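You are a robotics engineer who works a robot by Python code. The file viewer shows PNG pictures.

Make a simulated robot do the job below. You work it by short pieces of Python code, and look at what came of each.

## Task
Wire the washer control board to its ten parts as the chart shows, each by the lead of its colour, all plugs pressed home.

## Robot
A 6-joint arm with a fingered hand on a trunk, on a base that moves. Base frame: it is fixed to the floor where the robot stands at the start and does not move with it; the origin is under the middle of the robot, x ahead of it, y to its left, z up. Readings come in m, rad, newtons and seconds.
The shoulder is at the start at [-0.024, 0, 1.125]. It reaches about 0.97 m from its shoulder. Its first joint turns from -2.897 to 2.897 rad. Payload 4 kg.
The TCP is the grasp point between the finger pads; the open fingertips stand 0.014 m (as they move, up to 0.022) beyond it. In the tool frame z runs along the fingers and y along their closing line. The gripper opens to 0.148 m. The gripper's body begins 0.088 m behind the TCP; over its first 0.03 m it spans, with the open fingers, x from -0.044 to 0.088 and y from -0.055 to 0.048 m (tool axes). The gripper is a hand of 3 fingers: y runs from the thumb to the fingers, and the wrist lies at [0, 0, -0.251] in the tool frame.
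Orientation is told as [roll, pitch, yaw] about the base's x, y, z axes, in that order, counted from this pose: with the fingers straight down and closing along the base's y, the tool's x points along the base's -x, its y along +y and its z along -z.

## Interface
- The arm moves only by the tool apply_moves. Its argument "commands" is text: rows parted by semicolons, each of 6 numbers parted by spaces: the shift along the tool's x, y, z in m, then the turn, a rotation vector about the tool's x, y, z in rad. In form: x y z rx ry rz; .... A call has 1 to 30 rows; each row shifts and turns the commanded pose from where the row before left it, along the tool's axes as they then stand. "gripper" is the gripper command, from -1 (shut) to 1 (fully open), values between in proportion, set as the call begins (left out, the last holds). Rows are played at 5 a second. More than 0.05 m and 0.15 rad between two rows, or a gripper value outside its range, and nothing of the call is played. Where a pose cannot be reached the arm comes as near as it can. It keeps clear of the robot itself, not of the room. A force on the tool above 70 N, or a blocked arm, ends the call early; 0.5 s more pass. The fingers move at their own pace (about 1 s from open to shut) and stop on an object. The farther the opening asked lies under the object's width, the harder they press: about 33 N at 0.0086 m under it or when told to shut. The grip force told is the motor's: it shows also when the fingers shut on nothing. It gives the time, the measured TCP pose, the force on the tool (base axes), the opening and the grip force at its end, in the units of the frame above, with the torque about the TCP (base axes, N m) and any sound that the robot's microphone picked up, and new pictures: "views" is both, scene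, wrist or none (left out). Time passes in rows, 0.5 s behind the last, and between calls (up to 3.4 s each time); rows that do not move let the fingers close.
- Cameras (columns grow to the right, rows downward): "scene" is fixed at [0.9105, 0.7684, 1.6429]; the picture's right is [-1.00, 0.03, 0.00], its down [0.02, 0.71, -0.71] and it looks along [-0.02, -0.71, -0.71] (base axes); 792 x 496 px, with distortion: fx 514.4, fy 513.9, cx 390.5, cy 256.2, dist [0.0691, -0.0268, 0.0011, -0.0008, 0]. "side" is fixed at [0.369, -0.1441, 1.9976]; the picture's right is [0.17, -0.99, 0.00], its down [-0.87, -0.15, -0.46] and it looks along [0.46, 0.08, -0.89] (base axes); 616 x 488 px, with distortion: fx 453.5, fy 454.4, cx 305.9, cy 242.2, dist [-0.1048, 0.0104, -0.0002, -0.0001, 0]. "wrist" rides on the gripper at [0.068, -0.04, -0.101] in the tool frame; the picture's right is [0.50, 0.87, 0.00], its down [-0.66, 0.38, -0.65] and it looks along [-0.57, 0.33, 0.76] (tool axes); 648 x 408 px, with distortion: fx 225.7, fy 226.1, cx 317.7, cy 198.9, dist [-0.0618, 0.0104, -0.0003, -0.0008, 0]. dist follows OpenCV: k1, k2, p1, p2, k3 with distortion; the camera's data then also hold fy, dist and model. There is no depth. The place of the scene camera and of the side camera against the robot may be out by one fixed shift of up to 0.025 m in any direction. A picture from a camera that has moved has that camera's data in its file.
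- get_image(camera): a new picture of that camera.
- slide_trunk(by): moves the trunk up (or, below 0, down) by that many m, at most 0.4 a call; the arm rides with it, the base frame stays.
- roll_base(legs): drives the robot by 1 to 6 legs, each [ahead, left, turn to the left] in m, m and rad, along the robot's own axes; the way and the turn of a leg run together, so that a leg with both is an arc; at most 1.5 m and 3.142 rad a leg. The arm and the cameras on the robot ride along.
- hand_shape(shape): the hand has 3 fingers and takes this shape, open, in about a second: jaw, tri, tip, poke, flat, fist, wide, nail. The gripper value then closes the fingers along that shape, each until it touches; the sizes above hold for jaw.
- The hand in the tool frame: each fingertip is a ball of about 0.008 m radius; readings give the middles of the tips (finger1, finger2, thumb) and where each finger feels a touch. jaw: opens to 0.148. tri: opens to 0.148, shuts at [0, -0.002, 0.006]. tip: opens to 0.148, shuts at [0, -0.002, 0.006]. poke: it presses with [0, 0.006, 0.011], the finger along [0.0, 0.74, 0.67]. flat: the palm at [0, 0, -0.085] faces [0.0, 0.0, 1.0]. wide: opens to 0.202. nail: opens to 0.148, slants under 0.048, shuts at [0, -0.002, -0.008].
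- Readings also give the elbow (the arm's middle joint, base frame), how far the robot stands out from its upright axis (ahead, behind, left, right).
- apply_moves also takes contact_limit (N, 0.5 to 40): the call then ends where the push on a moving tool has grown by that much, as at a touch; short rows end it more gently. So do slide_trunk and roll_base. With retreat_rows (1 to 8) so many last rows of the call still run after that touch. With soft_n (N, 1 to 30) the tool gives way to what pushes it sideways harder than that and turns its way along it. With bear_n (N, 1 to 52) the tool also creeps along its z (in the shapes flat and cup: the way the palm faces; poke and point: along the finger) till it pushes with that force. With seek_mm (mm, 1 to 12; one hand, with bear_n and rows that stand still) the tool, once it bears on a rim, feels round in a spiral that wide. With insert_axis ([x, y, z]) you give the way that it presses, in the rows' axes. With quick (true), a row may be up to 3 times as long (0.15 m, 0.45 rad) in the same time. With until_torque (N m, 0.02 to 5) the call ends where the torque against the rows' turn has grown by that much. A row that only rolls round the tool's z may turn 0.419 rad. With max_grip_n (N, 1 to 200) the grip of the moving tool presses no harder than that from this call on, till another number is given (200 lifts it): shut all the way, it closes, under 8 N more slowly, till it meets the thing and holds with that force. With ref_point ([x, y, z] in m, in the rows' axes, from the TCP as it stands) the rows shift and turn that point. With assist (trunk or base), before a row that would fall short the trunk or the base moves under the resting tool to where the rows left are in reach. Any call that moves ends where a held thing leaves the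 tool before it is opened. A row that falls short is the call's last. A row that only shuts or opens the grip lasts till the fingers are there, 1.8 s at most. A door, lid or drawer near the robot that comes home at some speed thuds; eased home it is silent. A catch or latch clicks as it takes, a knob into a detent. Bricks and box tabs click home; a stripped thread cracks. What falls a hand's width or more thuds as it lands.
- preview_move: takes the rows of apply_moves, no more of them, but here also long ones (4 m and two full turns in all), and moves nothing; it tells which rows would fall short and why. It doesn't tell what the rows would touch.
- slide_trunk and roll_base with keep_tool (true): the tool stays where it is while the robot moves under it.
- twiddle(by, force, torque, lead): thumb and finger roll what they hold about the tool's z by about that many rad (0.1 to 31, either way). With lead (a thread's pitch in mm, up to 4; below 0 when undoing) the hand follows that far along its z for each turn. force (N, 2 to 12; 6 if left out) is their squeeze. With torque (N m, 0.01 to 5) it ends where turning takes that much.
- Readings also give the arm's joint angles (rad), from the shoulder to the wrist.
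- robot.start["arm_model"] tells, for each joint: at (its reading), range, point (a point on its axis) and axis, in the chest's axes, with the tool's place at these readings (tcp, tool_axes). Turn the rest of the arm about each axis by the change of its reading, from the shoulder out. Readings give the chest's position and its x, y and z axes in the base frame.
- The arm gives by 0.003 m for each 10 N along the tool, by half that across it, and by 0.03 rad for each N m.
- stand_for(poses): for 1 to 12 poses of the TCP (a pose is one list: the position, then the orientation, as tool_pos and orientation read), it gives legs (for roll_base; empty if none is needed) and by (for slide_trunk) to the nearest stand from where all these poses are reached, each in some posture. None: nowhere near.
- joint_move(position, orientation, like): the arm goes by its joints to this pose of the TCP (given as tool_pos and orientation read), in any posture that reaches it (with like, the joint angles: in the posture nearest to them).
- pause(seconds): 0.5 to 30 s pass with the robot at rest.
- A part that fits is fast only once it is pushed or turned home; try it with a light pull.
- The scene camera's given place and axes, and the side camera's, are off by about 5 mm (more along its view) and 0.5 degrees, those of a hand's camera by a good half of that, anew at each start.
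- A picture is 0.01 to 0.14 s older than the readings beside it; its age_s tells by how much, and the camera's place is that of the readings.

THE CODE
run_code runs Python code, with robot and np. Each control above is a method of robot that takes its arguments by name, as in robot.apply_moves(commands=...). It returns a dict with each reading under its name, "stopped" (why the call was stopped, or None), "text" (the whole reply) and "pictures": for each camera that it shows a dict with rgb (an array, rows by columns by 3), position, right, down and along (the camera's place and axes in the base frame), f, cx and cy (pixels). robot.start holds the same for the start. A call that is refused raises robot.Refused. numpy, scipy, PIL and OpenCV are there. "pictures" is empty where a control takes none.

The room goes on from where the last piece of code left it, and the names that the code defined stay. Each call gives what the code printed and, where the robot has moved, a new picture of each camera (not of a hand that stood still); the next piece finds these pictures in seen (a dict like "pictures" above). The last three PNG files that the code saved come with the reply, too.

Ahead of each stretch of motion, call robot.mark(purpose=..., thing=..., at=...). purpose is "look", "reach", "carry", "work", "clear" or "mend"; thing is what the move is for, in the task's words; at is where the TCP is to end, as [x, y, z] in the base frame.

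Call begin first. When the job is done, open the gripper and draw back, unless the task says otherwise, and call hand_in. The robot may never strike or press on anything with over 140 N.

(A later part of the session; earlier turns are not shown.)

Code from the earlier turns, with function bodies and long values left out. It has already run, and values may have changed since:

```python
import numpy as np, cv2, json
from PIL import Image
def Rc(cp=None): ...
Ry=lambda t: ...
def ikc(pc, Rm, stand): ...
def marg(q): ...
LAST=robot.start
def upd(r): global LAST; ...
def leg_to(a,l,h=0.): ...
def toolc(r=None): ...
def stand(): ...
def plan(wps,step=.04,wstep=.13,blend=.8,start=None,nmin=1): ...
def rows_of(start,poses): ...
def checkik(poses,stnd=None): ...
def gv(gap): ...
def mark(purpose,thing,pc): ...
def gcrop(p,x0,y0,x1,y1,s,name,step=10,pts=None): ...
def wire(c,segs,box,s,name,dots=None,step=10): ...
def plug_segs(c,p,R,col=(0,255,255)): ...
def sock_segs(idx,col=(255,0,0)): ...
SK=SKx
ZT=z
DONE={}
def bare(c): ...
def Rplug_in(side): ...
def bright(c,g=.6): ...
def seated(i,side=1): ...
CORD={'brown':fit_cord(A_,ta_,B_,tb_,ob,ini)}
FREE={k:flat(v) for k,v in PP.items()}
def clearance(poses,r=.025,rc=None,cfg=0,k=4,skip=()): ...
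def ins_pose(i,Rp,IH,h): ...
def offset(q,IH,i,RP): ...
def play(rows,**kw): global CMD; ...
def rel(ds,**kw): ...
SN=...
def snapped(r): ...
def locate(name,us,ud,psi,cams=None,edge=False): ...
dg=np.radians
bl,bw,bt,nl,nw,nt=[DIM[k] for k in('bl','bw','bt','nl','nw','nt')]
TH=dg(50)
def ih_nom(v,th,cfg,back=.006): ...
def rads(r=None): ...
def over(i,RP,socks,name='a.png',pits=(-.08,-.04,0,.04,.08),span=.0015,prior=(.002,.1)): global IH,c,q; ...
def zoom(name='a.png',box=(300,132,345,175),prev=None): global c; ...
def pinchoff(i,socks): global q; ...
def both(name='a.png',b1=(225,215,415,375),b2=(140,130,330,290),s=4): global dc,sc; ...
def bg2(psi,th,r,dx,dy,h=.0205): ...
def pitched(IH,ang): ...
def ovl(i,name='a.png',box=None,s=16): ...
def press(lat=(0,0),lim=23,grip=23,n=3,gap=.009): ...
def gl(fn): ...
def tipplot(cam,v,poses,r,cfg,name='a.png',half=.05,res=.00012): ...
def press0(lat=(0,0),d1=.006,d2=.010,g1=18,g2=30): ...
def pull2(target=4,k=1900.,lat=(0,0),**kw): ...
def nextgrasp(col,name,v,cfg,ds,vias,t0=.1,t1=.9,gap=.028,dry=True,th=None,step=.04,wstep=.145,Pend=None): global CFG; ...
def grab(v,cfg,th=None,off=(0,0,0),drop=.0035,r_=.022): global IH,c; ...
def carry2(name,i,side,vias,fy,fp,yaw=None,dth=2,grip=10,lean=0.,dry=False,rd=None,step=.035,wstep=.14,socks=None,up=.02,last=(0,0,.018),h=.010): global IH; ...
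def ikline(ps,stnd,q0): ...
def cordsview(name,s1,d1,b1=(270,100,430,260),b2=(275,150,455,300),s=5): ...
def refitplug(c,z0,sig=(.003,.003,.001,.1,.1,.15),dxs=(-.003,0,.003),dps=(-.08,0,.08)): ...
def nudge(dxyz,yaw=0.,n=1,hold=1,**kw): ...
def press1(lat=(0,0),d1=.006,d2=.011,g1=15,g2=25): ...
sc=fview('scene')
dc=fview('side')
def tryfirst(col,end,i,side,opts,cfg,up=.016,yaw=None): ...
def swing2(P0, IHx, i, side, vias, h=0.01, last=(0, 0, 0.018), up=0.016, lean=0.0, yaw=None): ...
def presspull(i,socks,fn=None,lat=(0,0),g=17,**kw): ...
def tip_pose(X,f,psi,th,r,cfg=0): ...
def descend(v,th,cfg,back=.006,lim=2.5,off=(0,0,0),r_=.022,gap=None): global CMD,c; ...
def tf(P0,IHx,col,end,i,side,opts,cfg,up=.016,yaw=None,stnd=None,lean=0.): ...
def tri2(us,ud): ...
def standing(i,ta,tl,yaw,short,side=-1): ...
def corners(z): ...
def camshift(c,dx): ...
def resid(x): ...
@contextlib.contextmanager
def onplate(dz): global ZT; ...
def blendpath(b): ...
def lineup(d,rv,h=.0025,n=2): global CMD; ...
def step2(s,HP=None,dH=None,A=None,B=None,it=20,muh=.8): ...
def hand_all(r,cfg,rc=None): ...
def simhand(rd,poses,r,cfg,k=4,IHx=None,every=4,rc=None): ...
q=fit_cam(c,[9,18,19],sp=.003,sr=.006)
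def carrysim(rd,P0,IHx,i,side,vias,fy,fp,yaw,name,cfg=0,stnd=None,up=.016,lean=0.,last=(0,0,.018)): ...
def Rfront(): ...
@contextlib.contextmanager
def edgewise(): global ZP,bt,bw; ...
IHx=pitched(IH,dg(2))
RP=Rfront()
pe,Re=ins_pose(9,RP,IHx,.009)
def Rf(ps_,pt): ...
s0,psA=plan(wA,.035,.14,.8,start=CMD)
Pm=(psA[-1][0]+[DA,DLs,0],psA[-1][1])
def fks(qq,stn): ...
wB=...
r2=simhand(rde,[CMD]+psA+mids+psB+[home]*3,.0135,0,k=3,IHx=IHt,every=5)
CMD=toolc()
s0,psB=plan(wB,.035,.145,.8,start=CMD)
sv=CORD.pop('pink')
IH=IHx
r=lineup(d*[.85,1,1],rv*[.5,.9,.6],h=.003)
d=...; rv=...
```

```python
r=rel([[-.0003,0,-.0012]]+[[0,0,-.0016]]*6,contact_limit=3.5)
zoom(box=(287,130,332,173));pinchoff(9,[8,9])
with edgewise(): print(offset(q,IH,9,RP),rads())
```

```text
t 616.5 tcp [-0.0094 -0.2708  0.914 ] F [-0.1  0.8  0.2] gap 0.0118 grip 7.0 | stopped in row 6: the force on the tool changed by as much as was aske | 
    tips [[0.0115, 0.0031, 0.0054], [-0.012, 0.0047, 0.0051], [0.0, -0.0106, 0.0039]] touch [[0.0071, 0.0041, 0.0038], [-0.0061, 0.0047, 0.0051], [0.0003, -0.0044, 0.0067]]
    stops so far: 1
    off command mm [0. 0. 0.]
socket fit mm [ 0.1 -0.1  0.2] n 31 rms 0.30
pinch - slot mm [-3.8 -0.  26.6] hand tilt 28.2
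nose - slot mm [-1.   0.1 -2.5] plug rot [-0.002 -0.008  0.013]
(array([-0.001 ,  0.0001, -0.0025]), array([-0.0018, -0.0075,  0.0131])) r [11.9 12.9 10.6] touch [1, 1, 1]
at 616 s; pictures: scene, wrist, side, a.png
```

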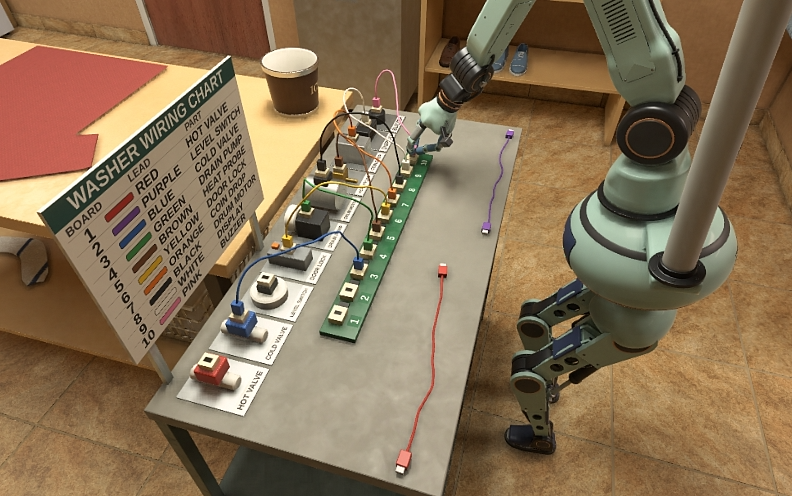

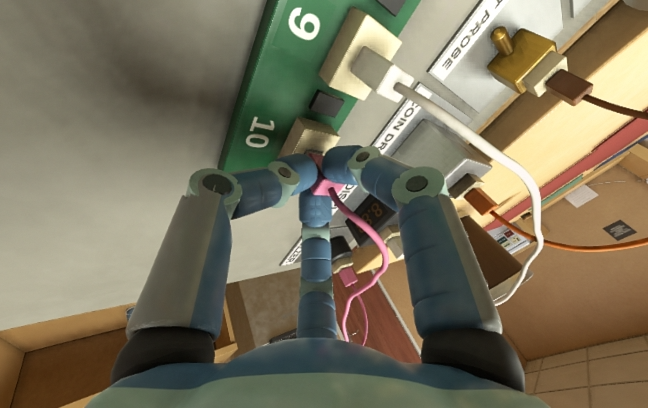

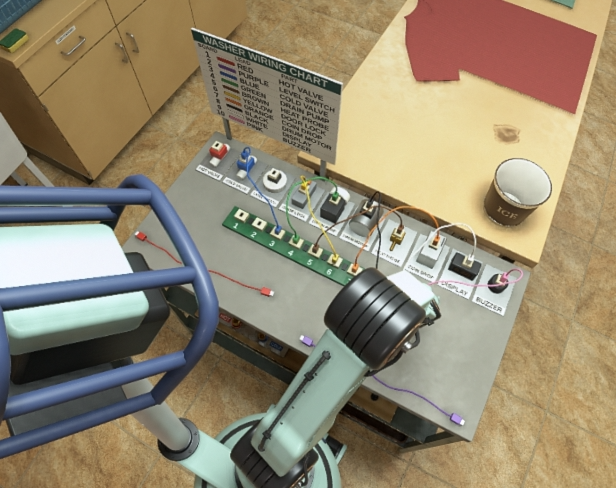

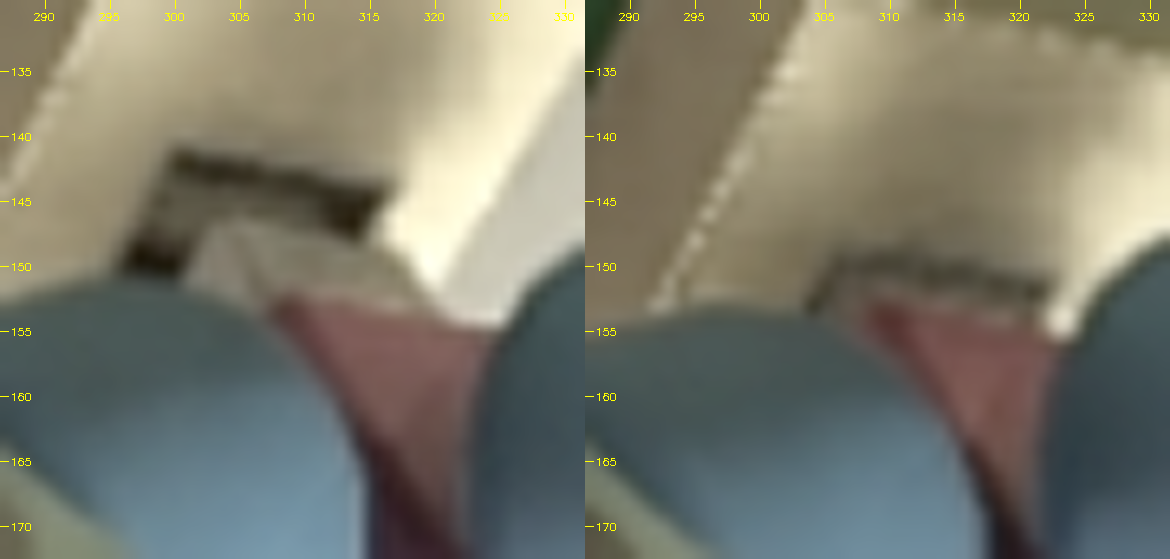

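```python
r=rel([[.0003,0,-.003],[0,0,-.003]],gripper=gv(.002),max_grip_n=18);print('snap',snapped(r),rads())
if not snapped(r):
    r=rel([[0,0,-.010/3]]*3,contact_limit=19,gripper=gv(.0),max_grip_n=28);print('snap',snapped(r),rads())
ok=snapped(r)
if ok:
    r=pull2(3.5,gripper=gv(.002),max_grip_n=17);F=(Rc().T@np.array(LAST.get('mean force',LAST['wrist_force'])))[2]
    if F>-2.0: r=rel([[0,0,min(.002,(F+3.2)/1900)],[0,0,0],[0,0,0]],contact_limit=6)
zoom(box=(287,130,332,173));pinchoff(9,[8,9]);print(ok)
```

```text
t 617.2 tcp [-0.0094 -0.27    0.9104] F [-2.2 -0.1  5.8] gap 0.0122 grip 18.0 |  | 
    tips [[0.0113, 0.0045, 0.0056], [-0.0108, 0.0049, 0.0053], [0.0, -0.0091, 0.0029]] touch [[0.0061, 0.0037, 0.0046], [-0.0064, 0.005, 0.0049], [0.0, -0.0027, 0.0041]]
    stops so far: 1
    off command mm [-0.3  0.7  2.4]
snap False r [12.2 11.9  9.1] touch [1, 1, 1]
t 618.4 tcp [-0.0103 -0.2705  0.9045] F [-0.1  2.5 16.5] gap 0.0116 grip 28.2 |  | snap
    tips [[0.0109, 0.005, 0.0043], [-0.0108, 0.0068, 0.0052], [0.0001, -0.0035, 0.0007]] touch [[0.007, 0.0052, 0.0056], [-0.0058, 0.0058, 0.0045], [-0.0002, -0.0003, 0.0043]]
    heard: snap
    stops so far: 1
    off command mm [-1.2  0.2  6.5]
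snap True r [12.  12.8  3.5] touch [1, 1, 1]
t 619.9 tcp [-0.008  -0.2688  0.9067] F [-0.6  0.1 -8.9] gap 0.0106 grip 17.0 |  | 
    tips [[0.0123, 0.002, 0.0038], [-0.0115, 0.0034, 0.0051], [0.0001, -0.0035, 0.0007]] touch [[0.0067, 0.0014, 0.0051], [-0.0061, 0.0032, 0.0052], [0.0001, 0.0004, 0.0052]]
    stops so far: 1
    off command mm [ 1.   1.9 -1.8]
r [12.5 12.   3.5] touch [1, 1, 1]
socket fit mm [-0.5 -0.3  1.2] n 22 rms 0.20
pinch - slot mm [-4.7  0.6 20.4] hand tilt 28.0
True
at 620 s; pictures: scene, wrist, side, a.png
```

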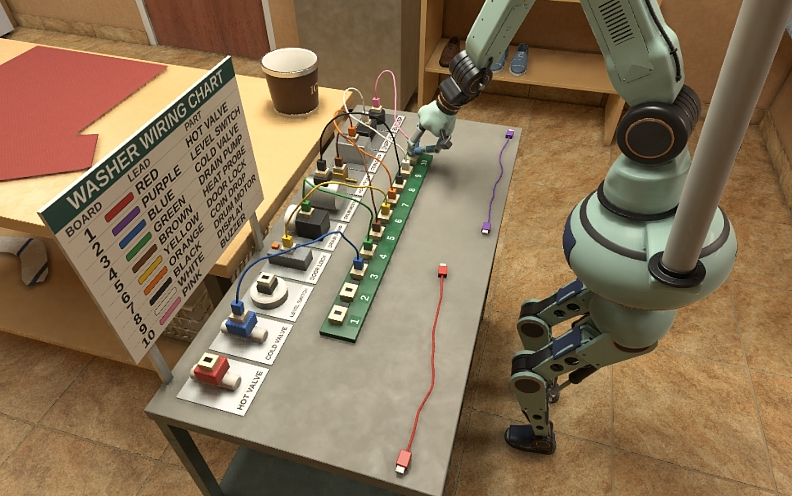

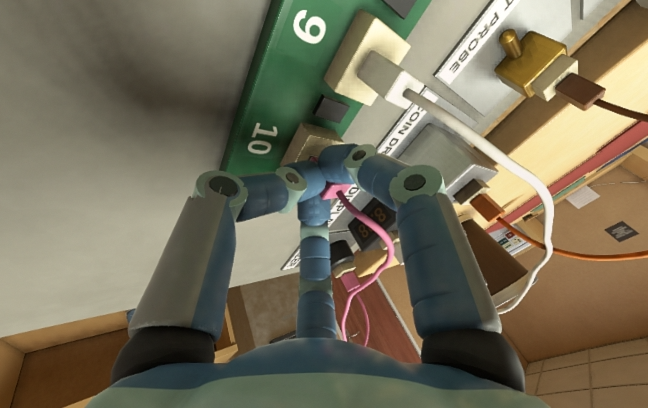

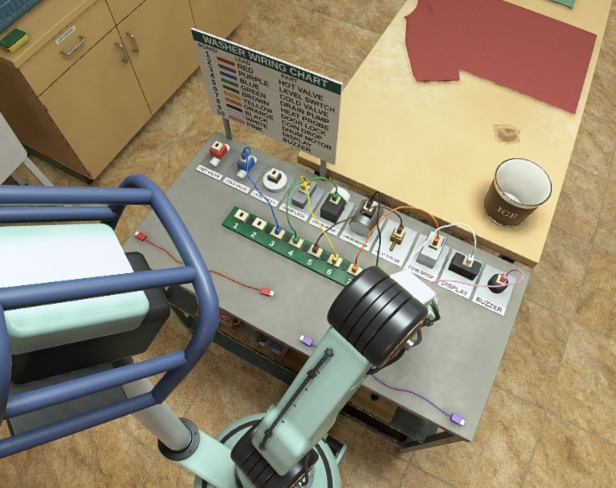

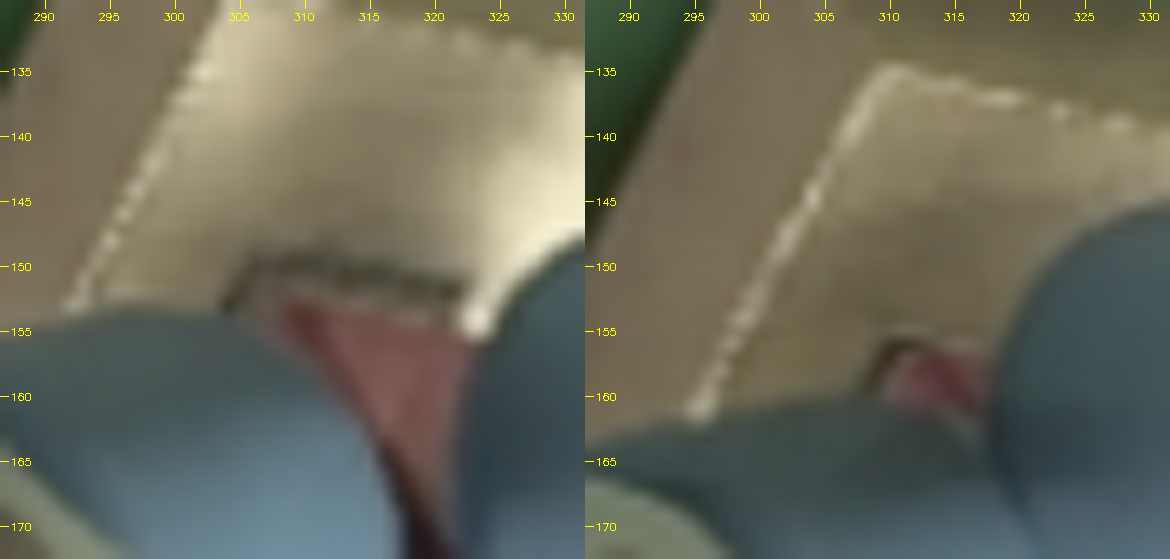

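```python
r=rel([[0,0,-.003],[0,0,-.003],[0,0,-.002],[0,0,0]],max_grip_n=20);print(snapped(r),rads())
zoom(box=(287,130,332,173));pinchoff(9,[8,9])
```

```text
t 620.9 tcp [-0.0103 -0.2705  0.9053] F [-3.2  0.6  8. ] gap 0.0111 grip 19.7 |  | 
    tips [[0.0123, 0.002, 0.0038], [-0.0112, 0.0046, 0.0048], [0.0001, -0.0027, 0.0]] touch [[0.0069, 0.002, 0.0046], [-0.0063, 0.0042, 0.0051], [-0.0015, 0.0007, 0.0035]]
    stops so far: 1
    off command mm [-1.2  0.2  4.8]
False r [12.5 12.1  2.7] touch [1, 1, 1]
socket fit mm [-0.7 -0.3  0.3] n 22 rms 0.32
pinch - slot mm [-6.   0.7 18.3] hand tilt 28.4
at 621 s; pictures: scene, wrist, side, a.png
```

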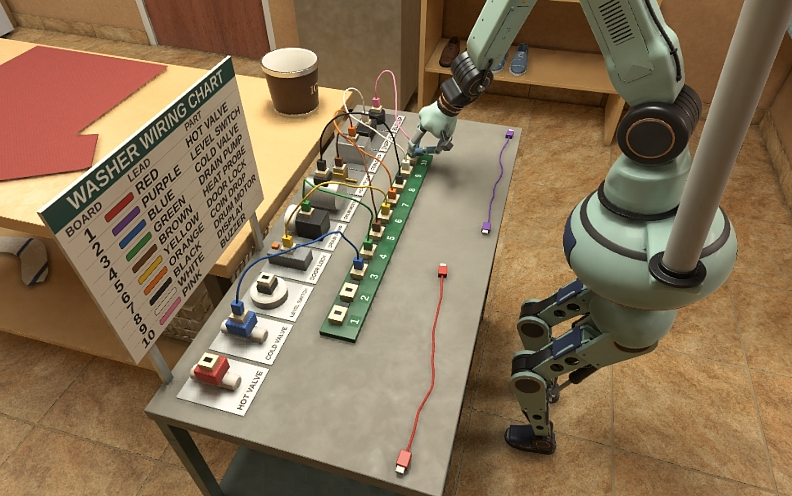

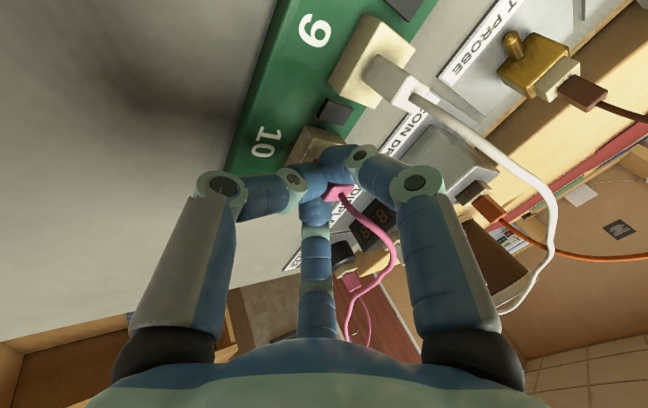

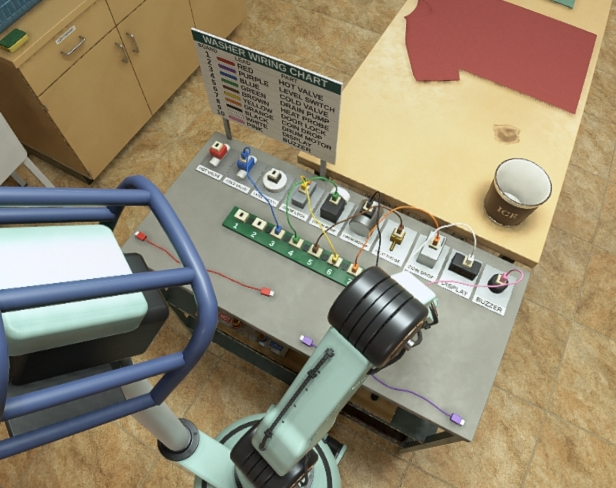

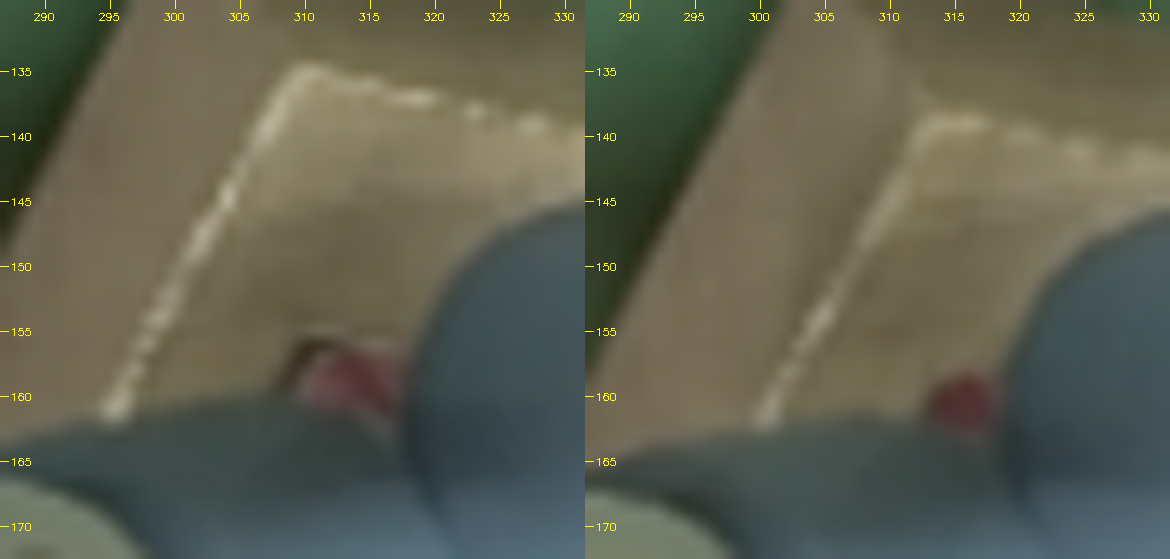

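```python
zs=seated(9,1);q2=dict(q,rgb=bright(q,.65));box=(295,130,365,210)
ims=[gcrop(q2,*box,10,None,10)]
for sh in (0,.003): ims.append(wire(q2,sock_segs([9])+plug_segs(bare(q),zs[0]+[0,0,sh],zs[1]),box,10,None,step=10))
Image.fromarray(np.hstack(ims)).resize((1680,640)).save('a.png')
zs=seated(8,1);Image.fromarray(wire(q2,sock_segs([8])+plug_segs(bare(q),zs[0],zs[1]),(320,10,440,130),6,None,step=10)).save('b.png')
```

```text
at 621 s; pictures: a.png, b.png
```

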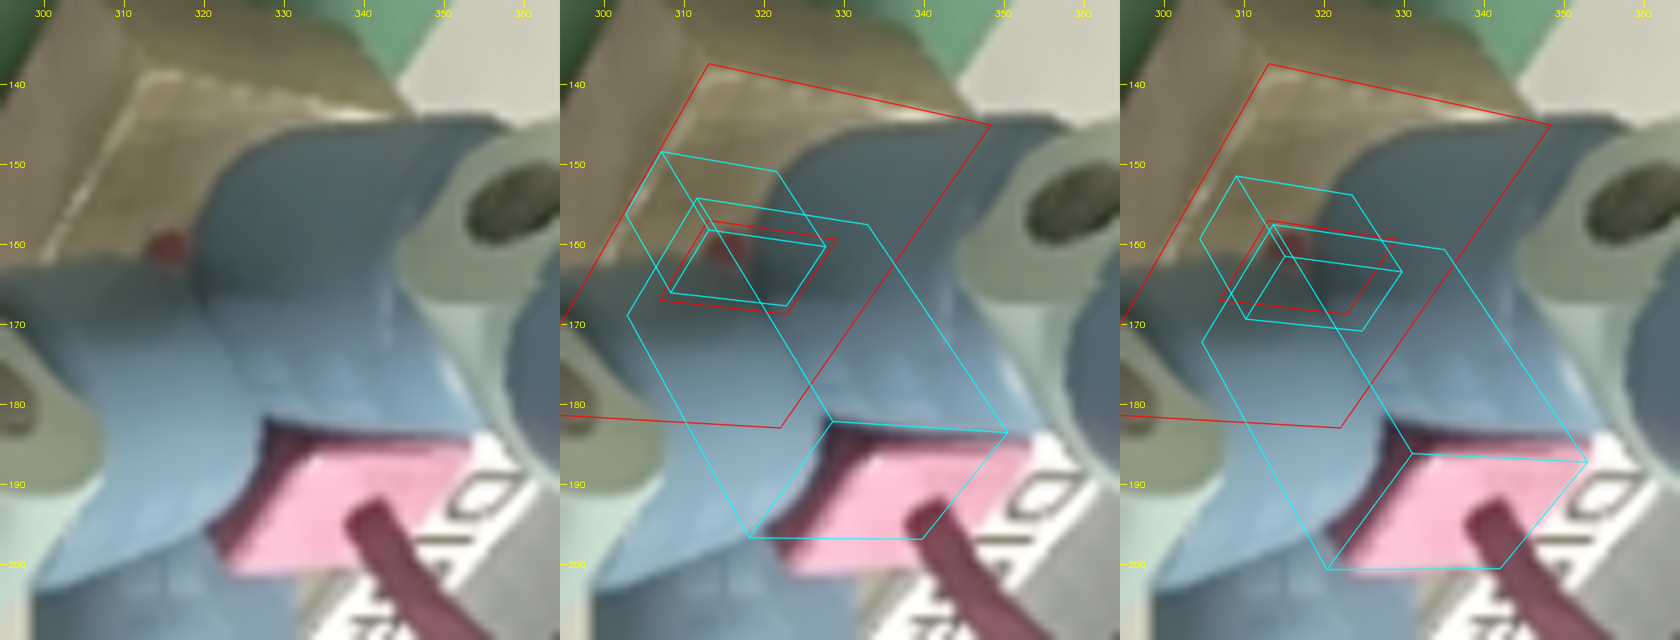

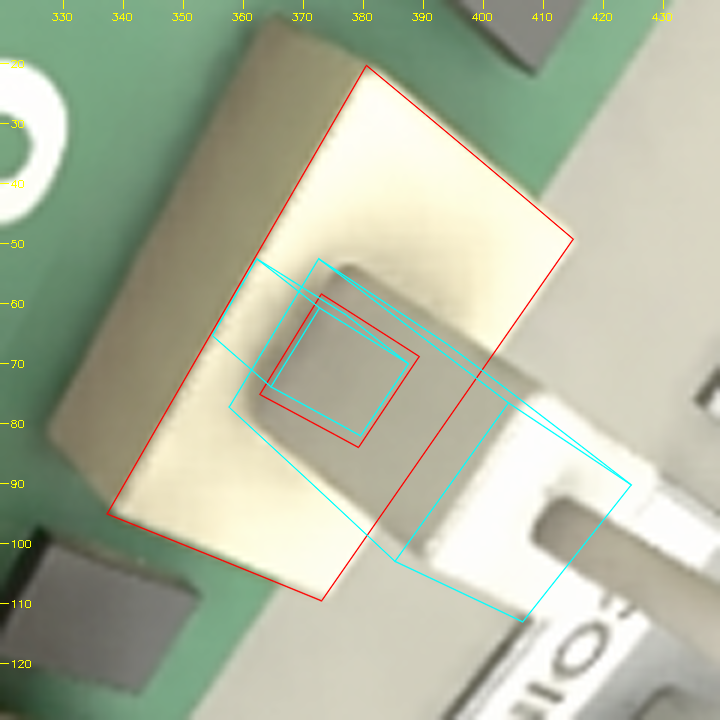

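```python
r=rel([[0,0,-.0022]]*3,contact_limit=12,gripper=gv(0.),max_grip_n=28);print(snapped(r),rads())
zoom(box=(287,130,332,173));pinchoff(9,[8,9])
zs=seated(9,1);q2=dict(q,rgb=bright(q,.65));box=(295,130,365,210)
ims=[gcrop(q2,*box,10,None,10)]
for sh in (0,.003): ims.append(wire(q2,sock_segs([9])+plug_segs(bare(q),zs[0]+[0,0,sh],zs[1]),box,10,None,step=10))
Image.fromarray(np.hstack(ims)).resize((1680,640)).save('b.png')
```

```text
t 621.8 tcp [-0.011  -0.2703  0.9008] F [-4.   2.  16.2] gap 0.0115 grip 28.1 |  | 
    tips [[0.0123, 0.002, 0.0038], [-0.0099, 0.0033, 0.0042], [0.0001, -0.0019, 0.0004]] touch [[0.0074, 0.0035, 0.0055], [-0.0058, 0.004, 0.004], [0.0011, 0.0017, 0.0033]]
    stops so far: 1
    off command mm [-1.9  0.5  6.9]
False r [12.5 10.4  1.9] touch [1, 1, 1]
socket fit mm [-0.3  0.1  1.2] n 17 rms 0.37
pinch - slot mm [-7.8  1.2 15.8] hand tilt 28.7
at 622 s; pictures: scene, wrist, side, a.png, b.png
```

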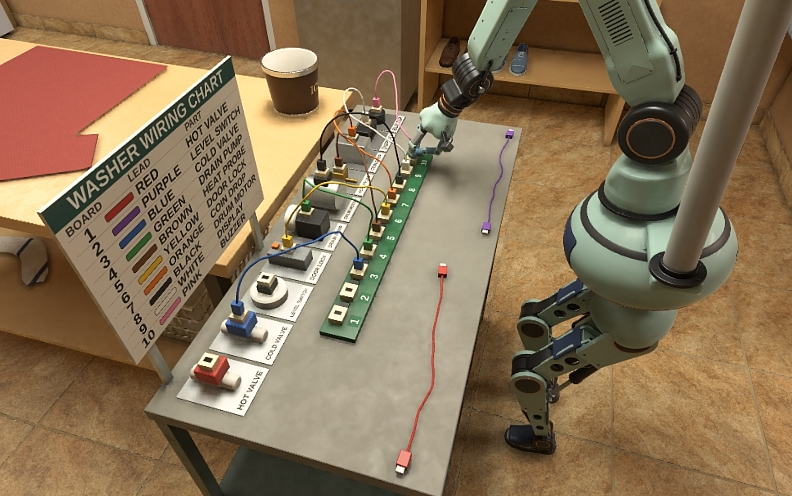

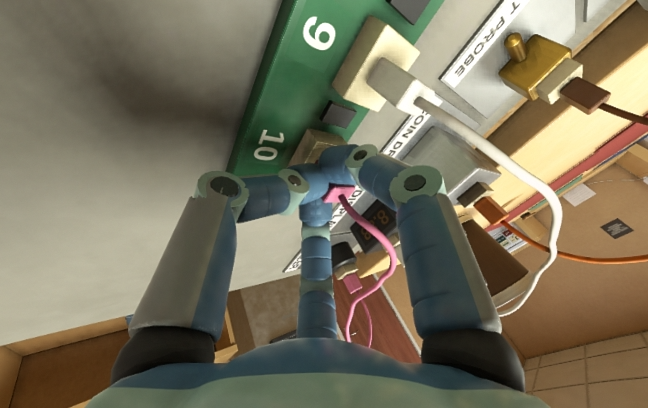

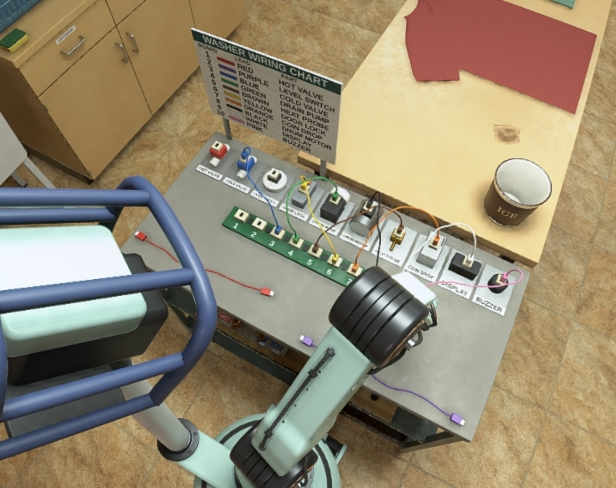

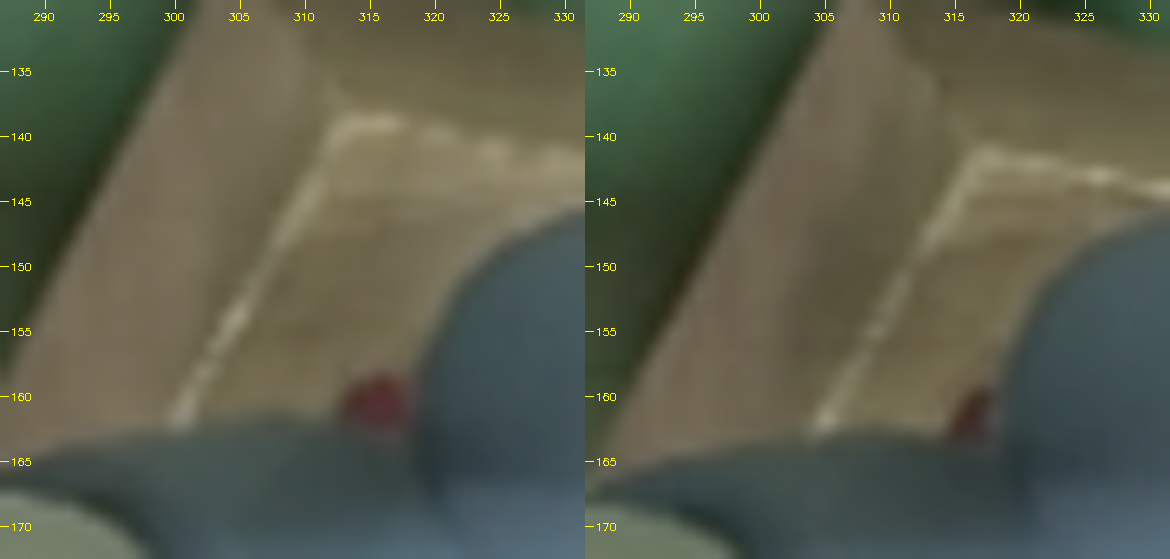

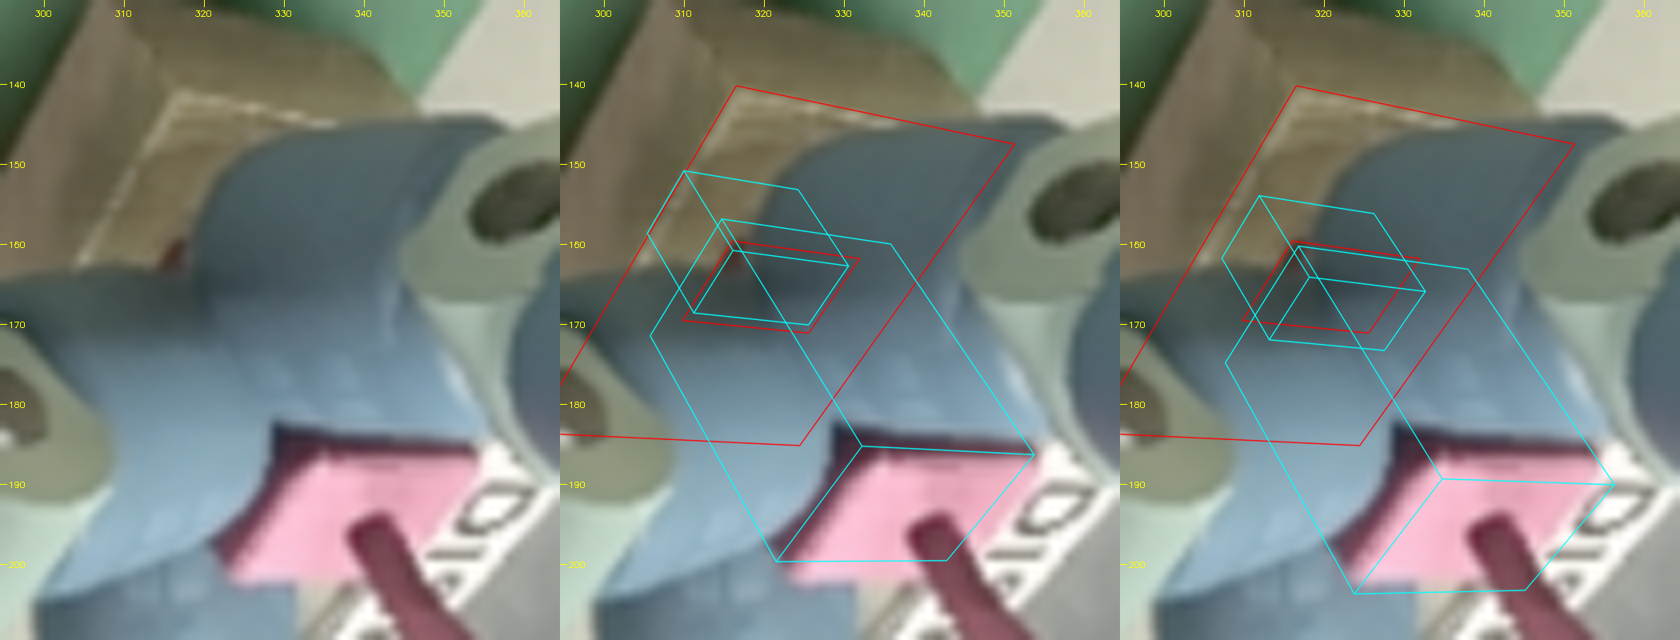

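```python
DONE[9]='pink';CORD['pink']=r2.curve()
both('b.png',b1=(190,165,400,375),b2=(190,120,400,330),s=4)
cordsview('a.png',sc,dc,b1=(200,160,400,350),b2=(200,125,370,285))
for i in (0,1,10,12):
  print(SN[i],np.round(SK[i]-[0,0,ZT],3))
  for side in (1,-1):
    for cfg in (0,1):
      for th in (45,52,60):
        P0,IHx=ih_nom(np.array([0,0,0.]),dg(th),cfg)
        P=ins_pose(i,Ry(-.035*(i>=10))@Rplug_in(side),IHx,-nl)
        print('  side',side,'cfg',cfg,th,[(x[1],x[0][0],x[0][2]) for x in clearance([P],r=.0165,rc=.008,cfg=cfg,k=4,skip=('sock%d'%i,'part%d'%i,'board'))])
```

```text
board socket 1 [0.    0.27  0.025]
  side 1 cfg 0 45 [('table', 18.9, 28), ('part11', 35.4, 42), ('sock1', 40.7, 0), ('part10', 45.6, 42)]
  side 1 cfg 0 52 [('table', 23.1, 28), ('sock1', 40.7, 0), ('part11', 42.2, 42), ('part10', 56.9, 42)]
  side 1 cfg 0 60 [('table', 25.6, 24), ('sock1', 40.8, 0), ('cord blue', 50.7, 37), ('part11', 52.3, 42)]
  side 1 cfg 1 45 [('table', 18.9, 4), ('sock1', 40.7, 24), ('cord blue', 74.6, 41), ('part11', 75.4, 20)]
  side 1 cfg 1 52 [('table', 23.1, 4), ('sock1', 40.7, 24), ('cord blue', 63.4, 41), ('part11', 78.7, 20)]
  side 1 cfg 1 60 [('table', 25.6, 0), ('sock1', 40.8, 24), ('cord blue', 50.7, 41), ('part11', 82.7, 20)]
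  side -1 cfg 0 45 [('cord green', -33.5, 46), ('cord blue', -26.8, 44), ('sock1', -3.9, 29), ('cord yellow', -0.1, 47)]
  side -1 cfg 0 52 [('cord blue', -24.8, 44), ('cord green', -14.6, 46), ('sock1', -0.7, 28), ('cord yellow', 19.8, 47)]
  side -1 cfg 0 60 [('cord blue', -21.8, 44), ('sock1', 3.6, 28), ('cord green', 9.6, 46), ('table', 25.6, 24)]
  side -1 cfg 1 45 [('cord green', -33.5, 46), ('cord blue', -26.8, 44), ('sock1', -3.9, 5), ('cord yellow', -0.1, 47)]
  side -1 cfg 1 52 [('cord blue', -24.8, 44), ('cord green', -14.6, 46), ('sock1', -0.7, 4), ('cord yellow', 19.8, 47)]
  side -1 cfg 1 60 [('cord blue', -21.8, 44), ('sock1', 3.6, 4), ('cord green', 9.6, 46), ('table', 25.6, 0)]
board socket 2 [0.    0.21  0.025]
  side 1 cfg 0 45 [('sock0', -3.9, 29), ('table', 18.9, 28), ('part11', 30.3, 42), ('sock2', 40.7, 0)]
  side 1 cfg 0 52 [('sock0', -0.7, 28), ('table', 23.1, 28), ('cord blue', 32.4, 37), ('part11', 40.4, 42)]
  side 1 cfg 0 60 [('sock0', 3.6, 28), ('cord blue', 20.5, 44), ('table', 25.6, 24), ('sock2', 40.8, 0)]
  side 1 cfg 1 45 [('sock0', -3.9, 5), ('table', 18.9, 4), ('sock2', 40.7, 24), ('cord blue', 42.8, 41)]
  side 1 cfg 1 52 [('sock0', -0.7, 4), ('table', 23.1, 4), ('cord blue', 32.4, 41), ('sock2', 40.7, 24)]
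  side 1 cfg 1 60 [('sock0', 3.6, 4), ('cord blue', 20.5, 44), ('table', 25.6, 0), ('sock2', 40.8, 24)]
  side -1 cfg 0 45 [('cord green', -24.5, 44), ('plug2', -9.0, 30), ('cord yellow', -7.8, 46), ('sock2', -3.9, 29)]
  side -1 cfg 0 52 [('cord green', -28.0, 45), ('plug2', -9.0, 30), ('cord blue', -3.8, 31), ('sock2', -0.7, 28)]
  side -1 cfg 0 60 [('cord green', -30.3, 45), ('plug2', -9.0, 30), ('cord blue', -6.9, 31), ('sock2', 3.6, 28)]
  side -1 cfg 1 45 [('cord green', -24.5, 44), ('plug2', -9.0, 6), ('cord yellow', -7.8, 46), ('sock2', -3.9, 5)]
  side -1 cfg 1 52 [('cord green', -28.0, 45), ('plug2', -9.0, 6), ('cord blue', -3.9, 7), ('sock2', -0.7, 4)]
  side -1 cfg 1 60 [('cord green', -30.3, 45), ('plug2', -9.0, 6), ('cord blue', -6.9, 7), ('sock2', 3.6, 4)]
the hot valve [0.153 0.45  0.066]
  side 1 cfg 0 45 [('chart', 20.6, 8), ('postL', 24.6, 8), ('table', 59.3, 28), ('part11', 80.3, 12)]
  side 1 cfg 0 52 [('chart', 20.7, 8), ('postL', 24.7, 8), ('table', 63.6, 28), ('part11', 80.4, 12)]
  side 1 cfg 0 60 [('chart', 20.7, 8), ('postL', 24.8, 8), ('table', 66.0, 24), ('part11', 80.4, 12)]
  side 1 cfg 1 45 [('chart', 20.6, 20), ('postL', 24.6, 20), ('table', 59.3, 4), ('part11', 80.3, 24)]
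  side 1 cfg 1 52 [('chart', 20.7, 20), ('postL', 24.7, 20), ('table', 63.6, 4), ('part11', 80.4, 24)]
  side 1 cfg 1 60 [('chart', 20.7, 20), ('postL', 24.8, 20), ('table', 66.0, 0), ('part11', 80.4, 24)]
  side -1 cfg 0 45 [('cord blue', -13.0, 39), ('plug11', -1.9, 34), ('sock11', 9.0, 32), ('part11', 12.6, 32)]
  side -1 cfg 0 52 [('cord blue', -1.9, 39), ('plug11', 5.6, 33), ('sock11', 15.0, 32), ('chart', 16.4, 47)]
  side -1 cfg 0 60 [('plug11', 13.1, 32), ('cord blue', 13.3, 39), ('chart', 17.2, 47), ('sock11', 23.7, 32)]
  side -1 cfg 1 45 [('chart', -18.0, 42), ('cord blue', -13.0, 37), ('plug11', -1.9, 10), ('sock11', 9.0, 8)]
  side -1 cfg 1 52 [('chart', -18.0, 42), ('cord blue', -1.9, 37), ('plug11', 5.6, 9), ('sock11', 15.0, 8)]
  side -1 cfg 1 60 [('chart', -18.0, 42), ('plug11', 13.1, 8), ('cord blue', 13.3, 37), ('sock11', 23.7, 8)]
the level switch [0.153 0.25  0.056]
  side 1 cfg 0 45 [('chart', -18.0, 42), ('cord blue', -11.9, 35), ('plug11', -5.5, 34), ('sock11', 3.1, 33)]
  side 1 cfg 0 52 [('chart', -18.0, 42), ('cord blue', -9.6, 44), ('plug11', 0.1, 34), ('sock11', 8.1, 32)]
  side 1 cfg 0 60 [('chart', -18.0, 42), ('cord blue', -10.7, 41), ('plug11', 8.3, 33), ('sock11', 15.5, 32)]
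  side 1 cfg 1 45 [('cord blue', -11.9, 11), ('plug11', -5.5, 10), ('sock11', 3.1, 9), ('part11', 4.4, 8)]
  side 1 cfg 1 52 [('cord blue', -9.6, 44), ('plug11', 0.1, 10), ('sock11', 8.1, 8), ('part11', 11.4, 8)]
  side 1 cfg 1 60 [('cord blue', -10.7, 39), ('plug11', 8.3, 9), ('sock11', 15.5, 8), ('chart', 17.2, 47)]
  side -1 cfg 0 45 [('cord yellow', -12.0, 44), ('cord green', 0.6, 46), ('plug13', 4.4, 33), ('sock13', 15.4, 32)]
  side -1 cfg 0 52 [('cord yellow', -3.2, 39), ('plug13', 11.0, 33), ('chart', 16.8, 47), ('cord green', 17.6, 46)]
  side -1 cfg 0 60 [('cord yellow', 4.6, 35), ('plug13', 16.8, 32), ('chart', 17.2, 47), ('cord green', 27.6, 42)]
  side -1 cfg 1 45 [('chart', -18.0, 42), ('postR', -16.4, 42), ('cord yellow', -12.0, 44), ('cord green', 0.6, 46)]
  side -1 cfg 1 52 [('chart', -18.0, 42), ('postR', -16.0, 42), ('cord yellow', -3.2, 37), ('plug13', 11.0, 9)]
  side -1 cfg 1 60 [('chart', -18.0, 42), ('postR', -10.2, 42), ('cord yellow', 4.6, 11), ('plug13', 16.8, 8)]
at 622 s; pictures: b.png, a.png
```

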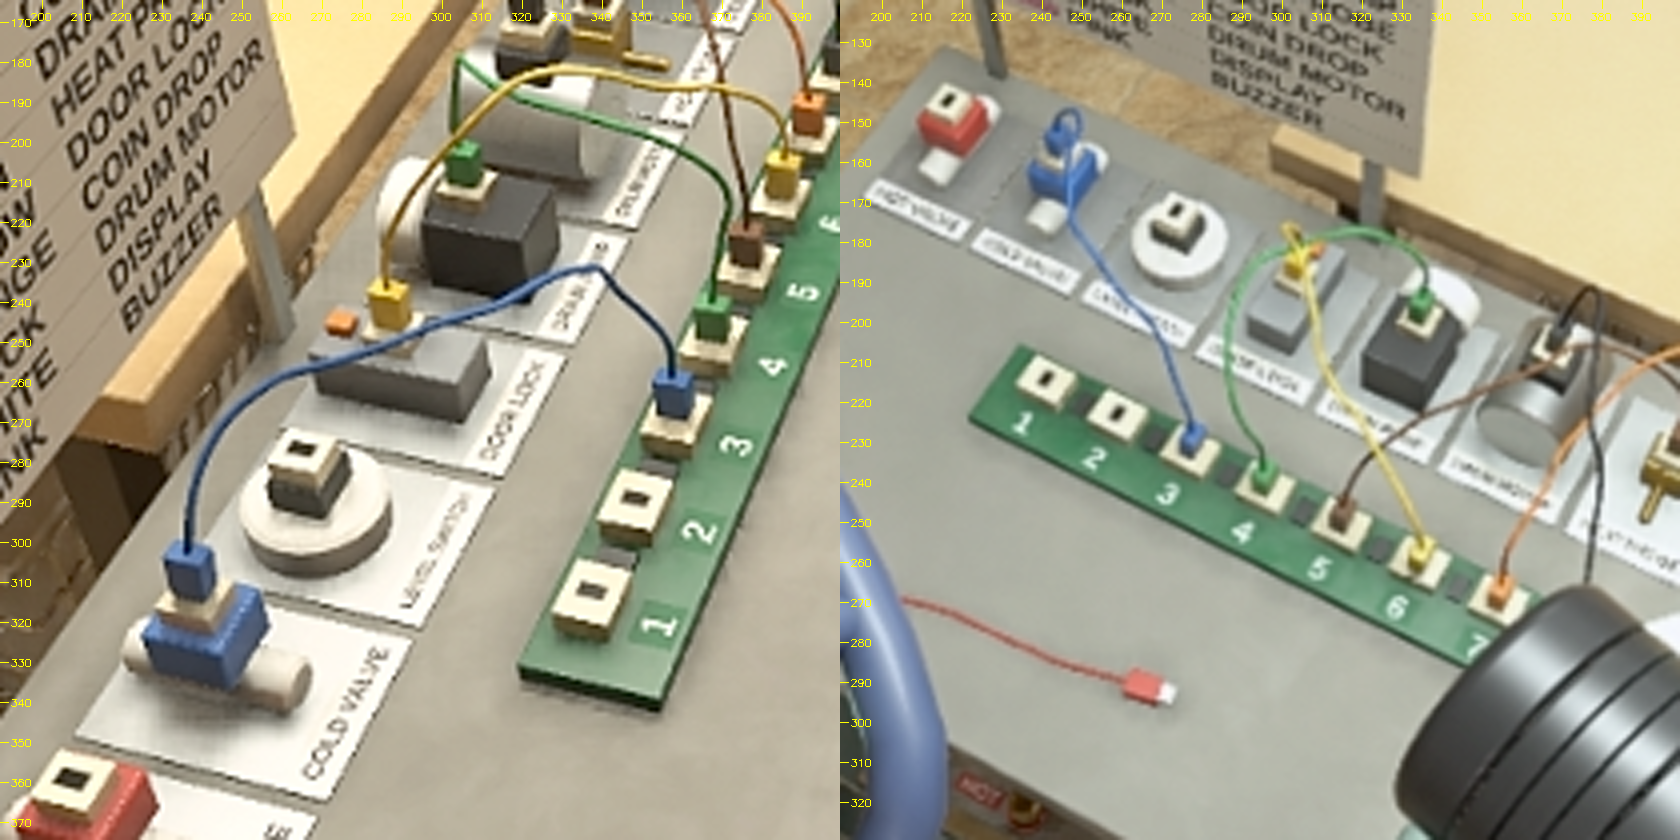

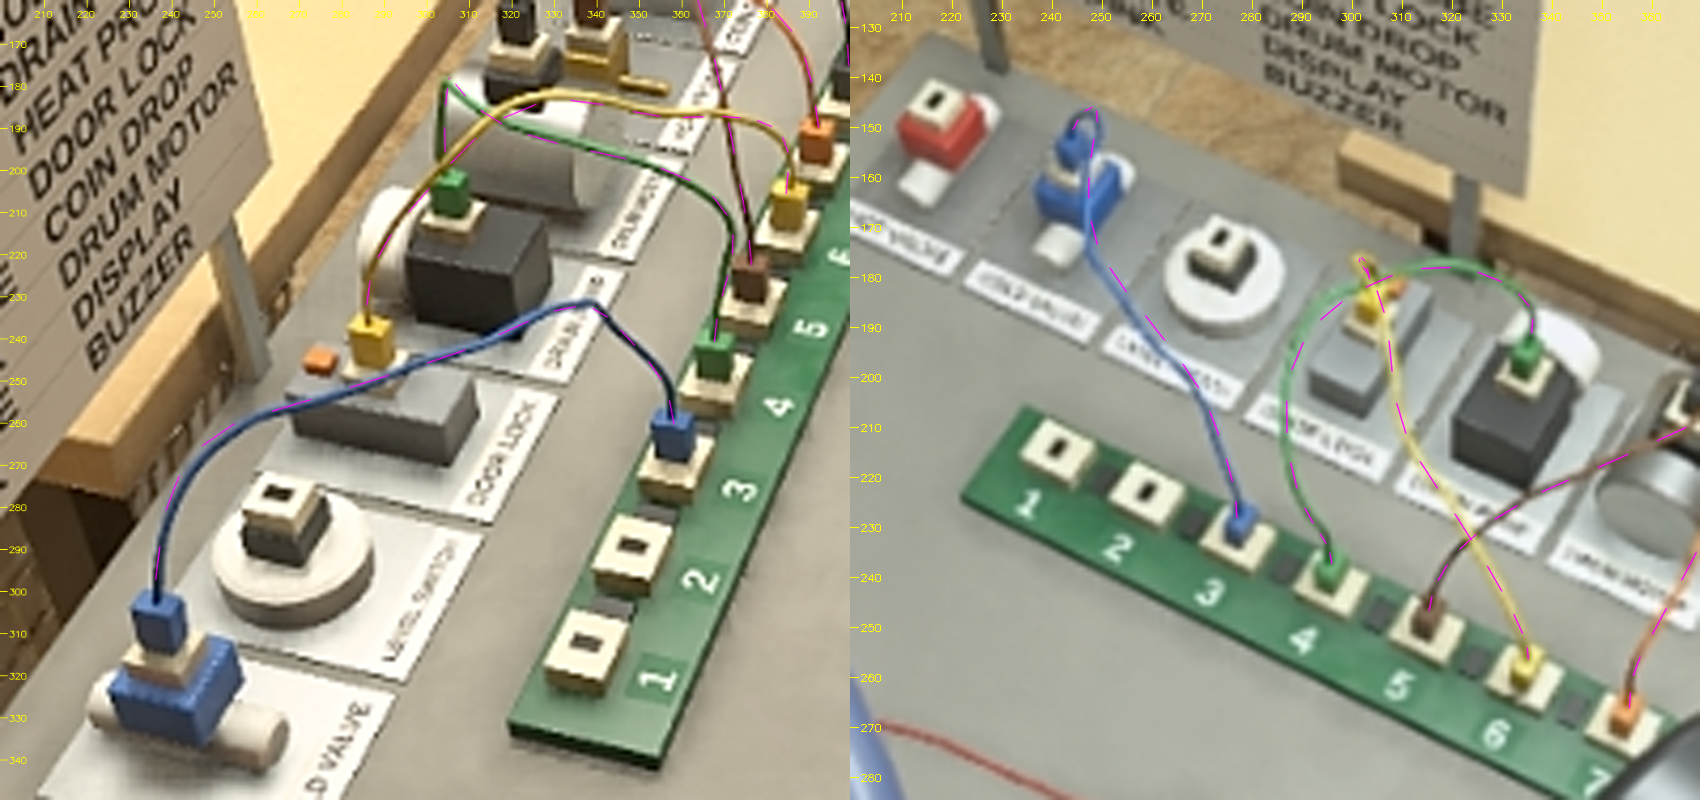

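```python
for k in('green','yellow','blue'): print(k,np.round(CORD[k][2:-1:2]-[0,0,ZT],3).tolist())
vL=locate('purpleL',(486.5,225.5),(306.3,340.5),dg(90));print(vL)
vR=locate('purpleR',(510,133),(457,419),dg(-90));print(vR)
for st in (0,.05,.1,.15):
    stn=np.array([-.476,st,0]);P0,IH1=ih_nom(vL,TH,1);P2,IH0=ih_nom(np.array([-.15,-.09,dg(-112)]),dg(53),0)
    o=[]
    for P in (P0,ins_pose(1,Rplug_in(1),IH1,0),P2,ins_pose(12,Rplug_in(-1),IH0,0)):
        s,dd=ikc(*P,stn);o.append((round(dd,2),np.round(s[0],1).tolist(),round(marg(s[0]),2)) if s else None)
    print(st,o)
```

```text
green [[-0.005, 0.09, 0.08], [-0.012, 0.093, 0.111], [-0.013, 0.101, 0.141], [-0.001, 0.113, 0.168], [0.024, 0.124, 0.183], [0.056, 0.125, 0.186], [0.086, 0.115, 0.183], [0.112, 0.097, 0.18], [0.131, 0.073, 0.17], [0.143, 0.055, 0.148], [0.151, 0.049, 0.118]]
yellow [[-0.003, -0.026, 0.08], [0.001, -0.011, 0.107], [0.009, 0.012, 0.128], [0.019, 0.037, 0.145], [0.031, 0.062, 0.16], [0.051, 0.081, 0.176], [0.076, 0.099, 0.184], [0.098, 0.12, 0.175], [0.116, 0.136, 0.155], [0.135, 0.145, 0.13], [0.148, 0.149, 0.102]]
blue [[0.004, 0.153, 0.08], [0.011, 0.163, 0.109], [0.017, 0.177, 0.137], [0.021, 0.198, 0.161], [0.03, 0.226, 0.174], [0.046, 0.253, 0.178], [0.07, 0.274, 0.176], [0.097, 0.29, 0.171], [0.125, 0.304, 0.163], [0.144, 0.322, 0.145], [0.149, 0.339, 0.118]]
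top at [-0.2284 -0.0676  0.0129]
pose [-0.2261 -0.068   0.0064] nose dir [ 0.026   0.9996 -0.0147] psi 1.545 width dir [-0.9879  0.0234 -0.1535] rms 0.75
[-0.2261 -0.068   1.5448]
top at [-0.227  -0.4766  0.0085]
pose [-0.2259 -0.4732  0.0056] nose dir [-0.0188 -0.9971 -0.0733] psi -1.590 width dir [ 0.9978 -0.0234  0.0626] rms 0.68
[-0.2259 -0.4732 -1.5896]
0 [(np.float64(0.39), [0.8, 0.7, 0.0, 2.2, 0.8, 1.1, -2.0], np.float64(0.34)), (np.float64(0.63), [-0.7, 0.9, 0.0, 1.2, -0.6, 1.4, 0.4], np.float64(0.58)), (np.float64(0.45), [-0.2, 0.7, 0.0, 2.0, -0.8, 1.1, -0.3], np.float64(0.56)), (np.float64(0.66), [-0.1, 0.9, 0.0, 1.0, 0.7, 1.1, -1.8], np.float64(0.93))]
0.05 [(np.float64(0.42), [0.8, 0.7, 0.0, 2.1, 0.7, 1.1, -2.0], np.float64(0.46)), (np.float64(0.6), [-0.6, 0.8, 0.0, 1.4, -0.7, 1.3, 0.4], np.float64(0.68)), (np.float64(0.44), [-0.1, 0.7, 0.0, 2.0, -0.9, 1.1, -0.3], np.float64(0.53)), (np.float64(0.66), [-0.1, 0.9, 0.0, 1.1, 0.7, 1.1, -1.9], np.float64(0.89))]
0.1 [(np.float64(0.46), [0.9, 0.7, 0.0, 2.0, 0.6, 1.2, -1.9], np.float64(0.59)), (np.float64(0.58), [-0.5, 0.8, 0.0, 1.5, -0.7, 1.2, 0.4], np.float64(0.76)), (np.float64(0.44), [-0.0, 0.7, 0.0, 2.0, -1.0, 1.0, -0.3], np.float64(0.52)), (np.float64(0.66), [0.0, 0.9, 0.0, 1.1, 0.7, 1.2, -1.9], np.float64(0.85))]
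0.15 [(np.float64(0.5), [1.0, 0.8, 0.0, 1.8, 0.6, 1.3, -1.9], np.float64(0.71)), (np.float64(0.56), [-0.4, 0.7, 0.0, 1.6, -0.7, 1.2, 0.4], np.float64(0.84)), (np.float64(0.44), [0.1, 0.7, 0.0, 2.0, -1.1, 1.0, -0.3], np.float64(0.53)), (np.float64(0.66), [0.1, 0.9, 0.0, 1.1, 0.7, 1.2, -2.0], np.float64(0.79))]
at 622 s; pictures: a.png
```

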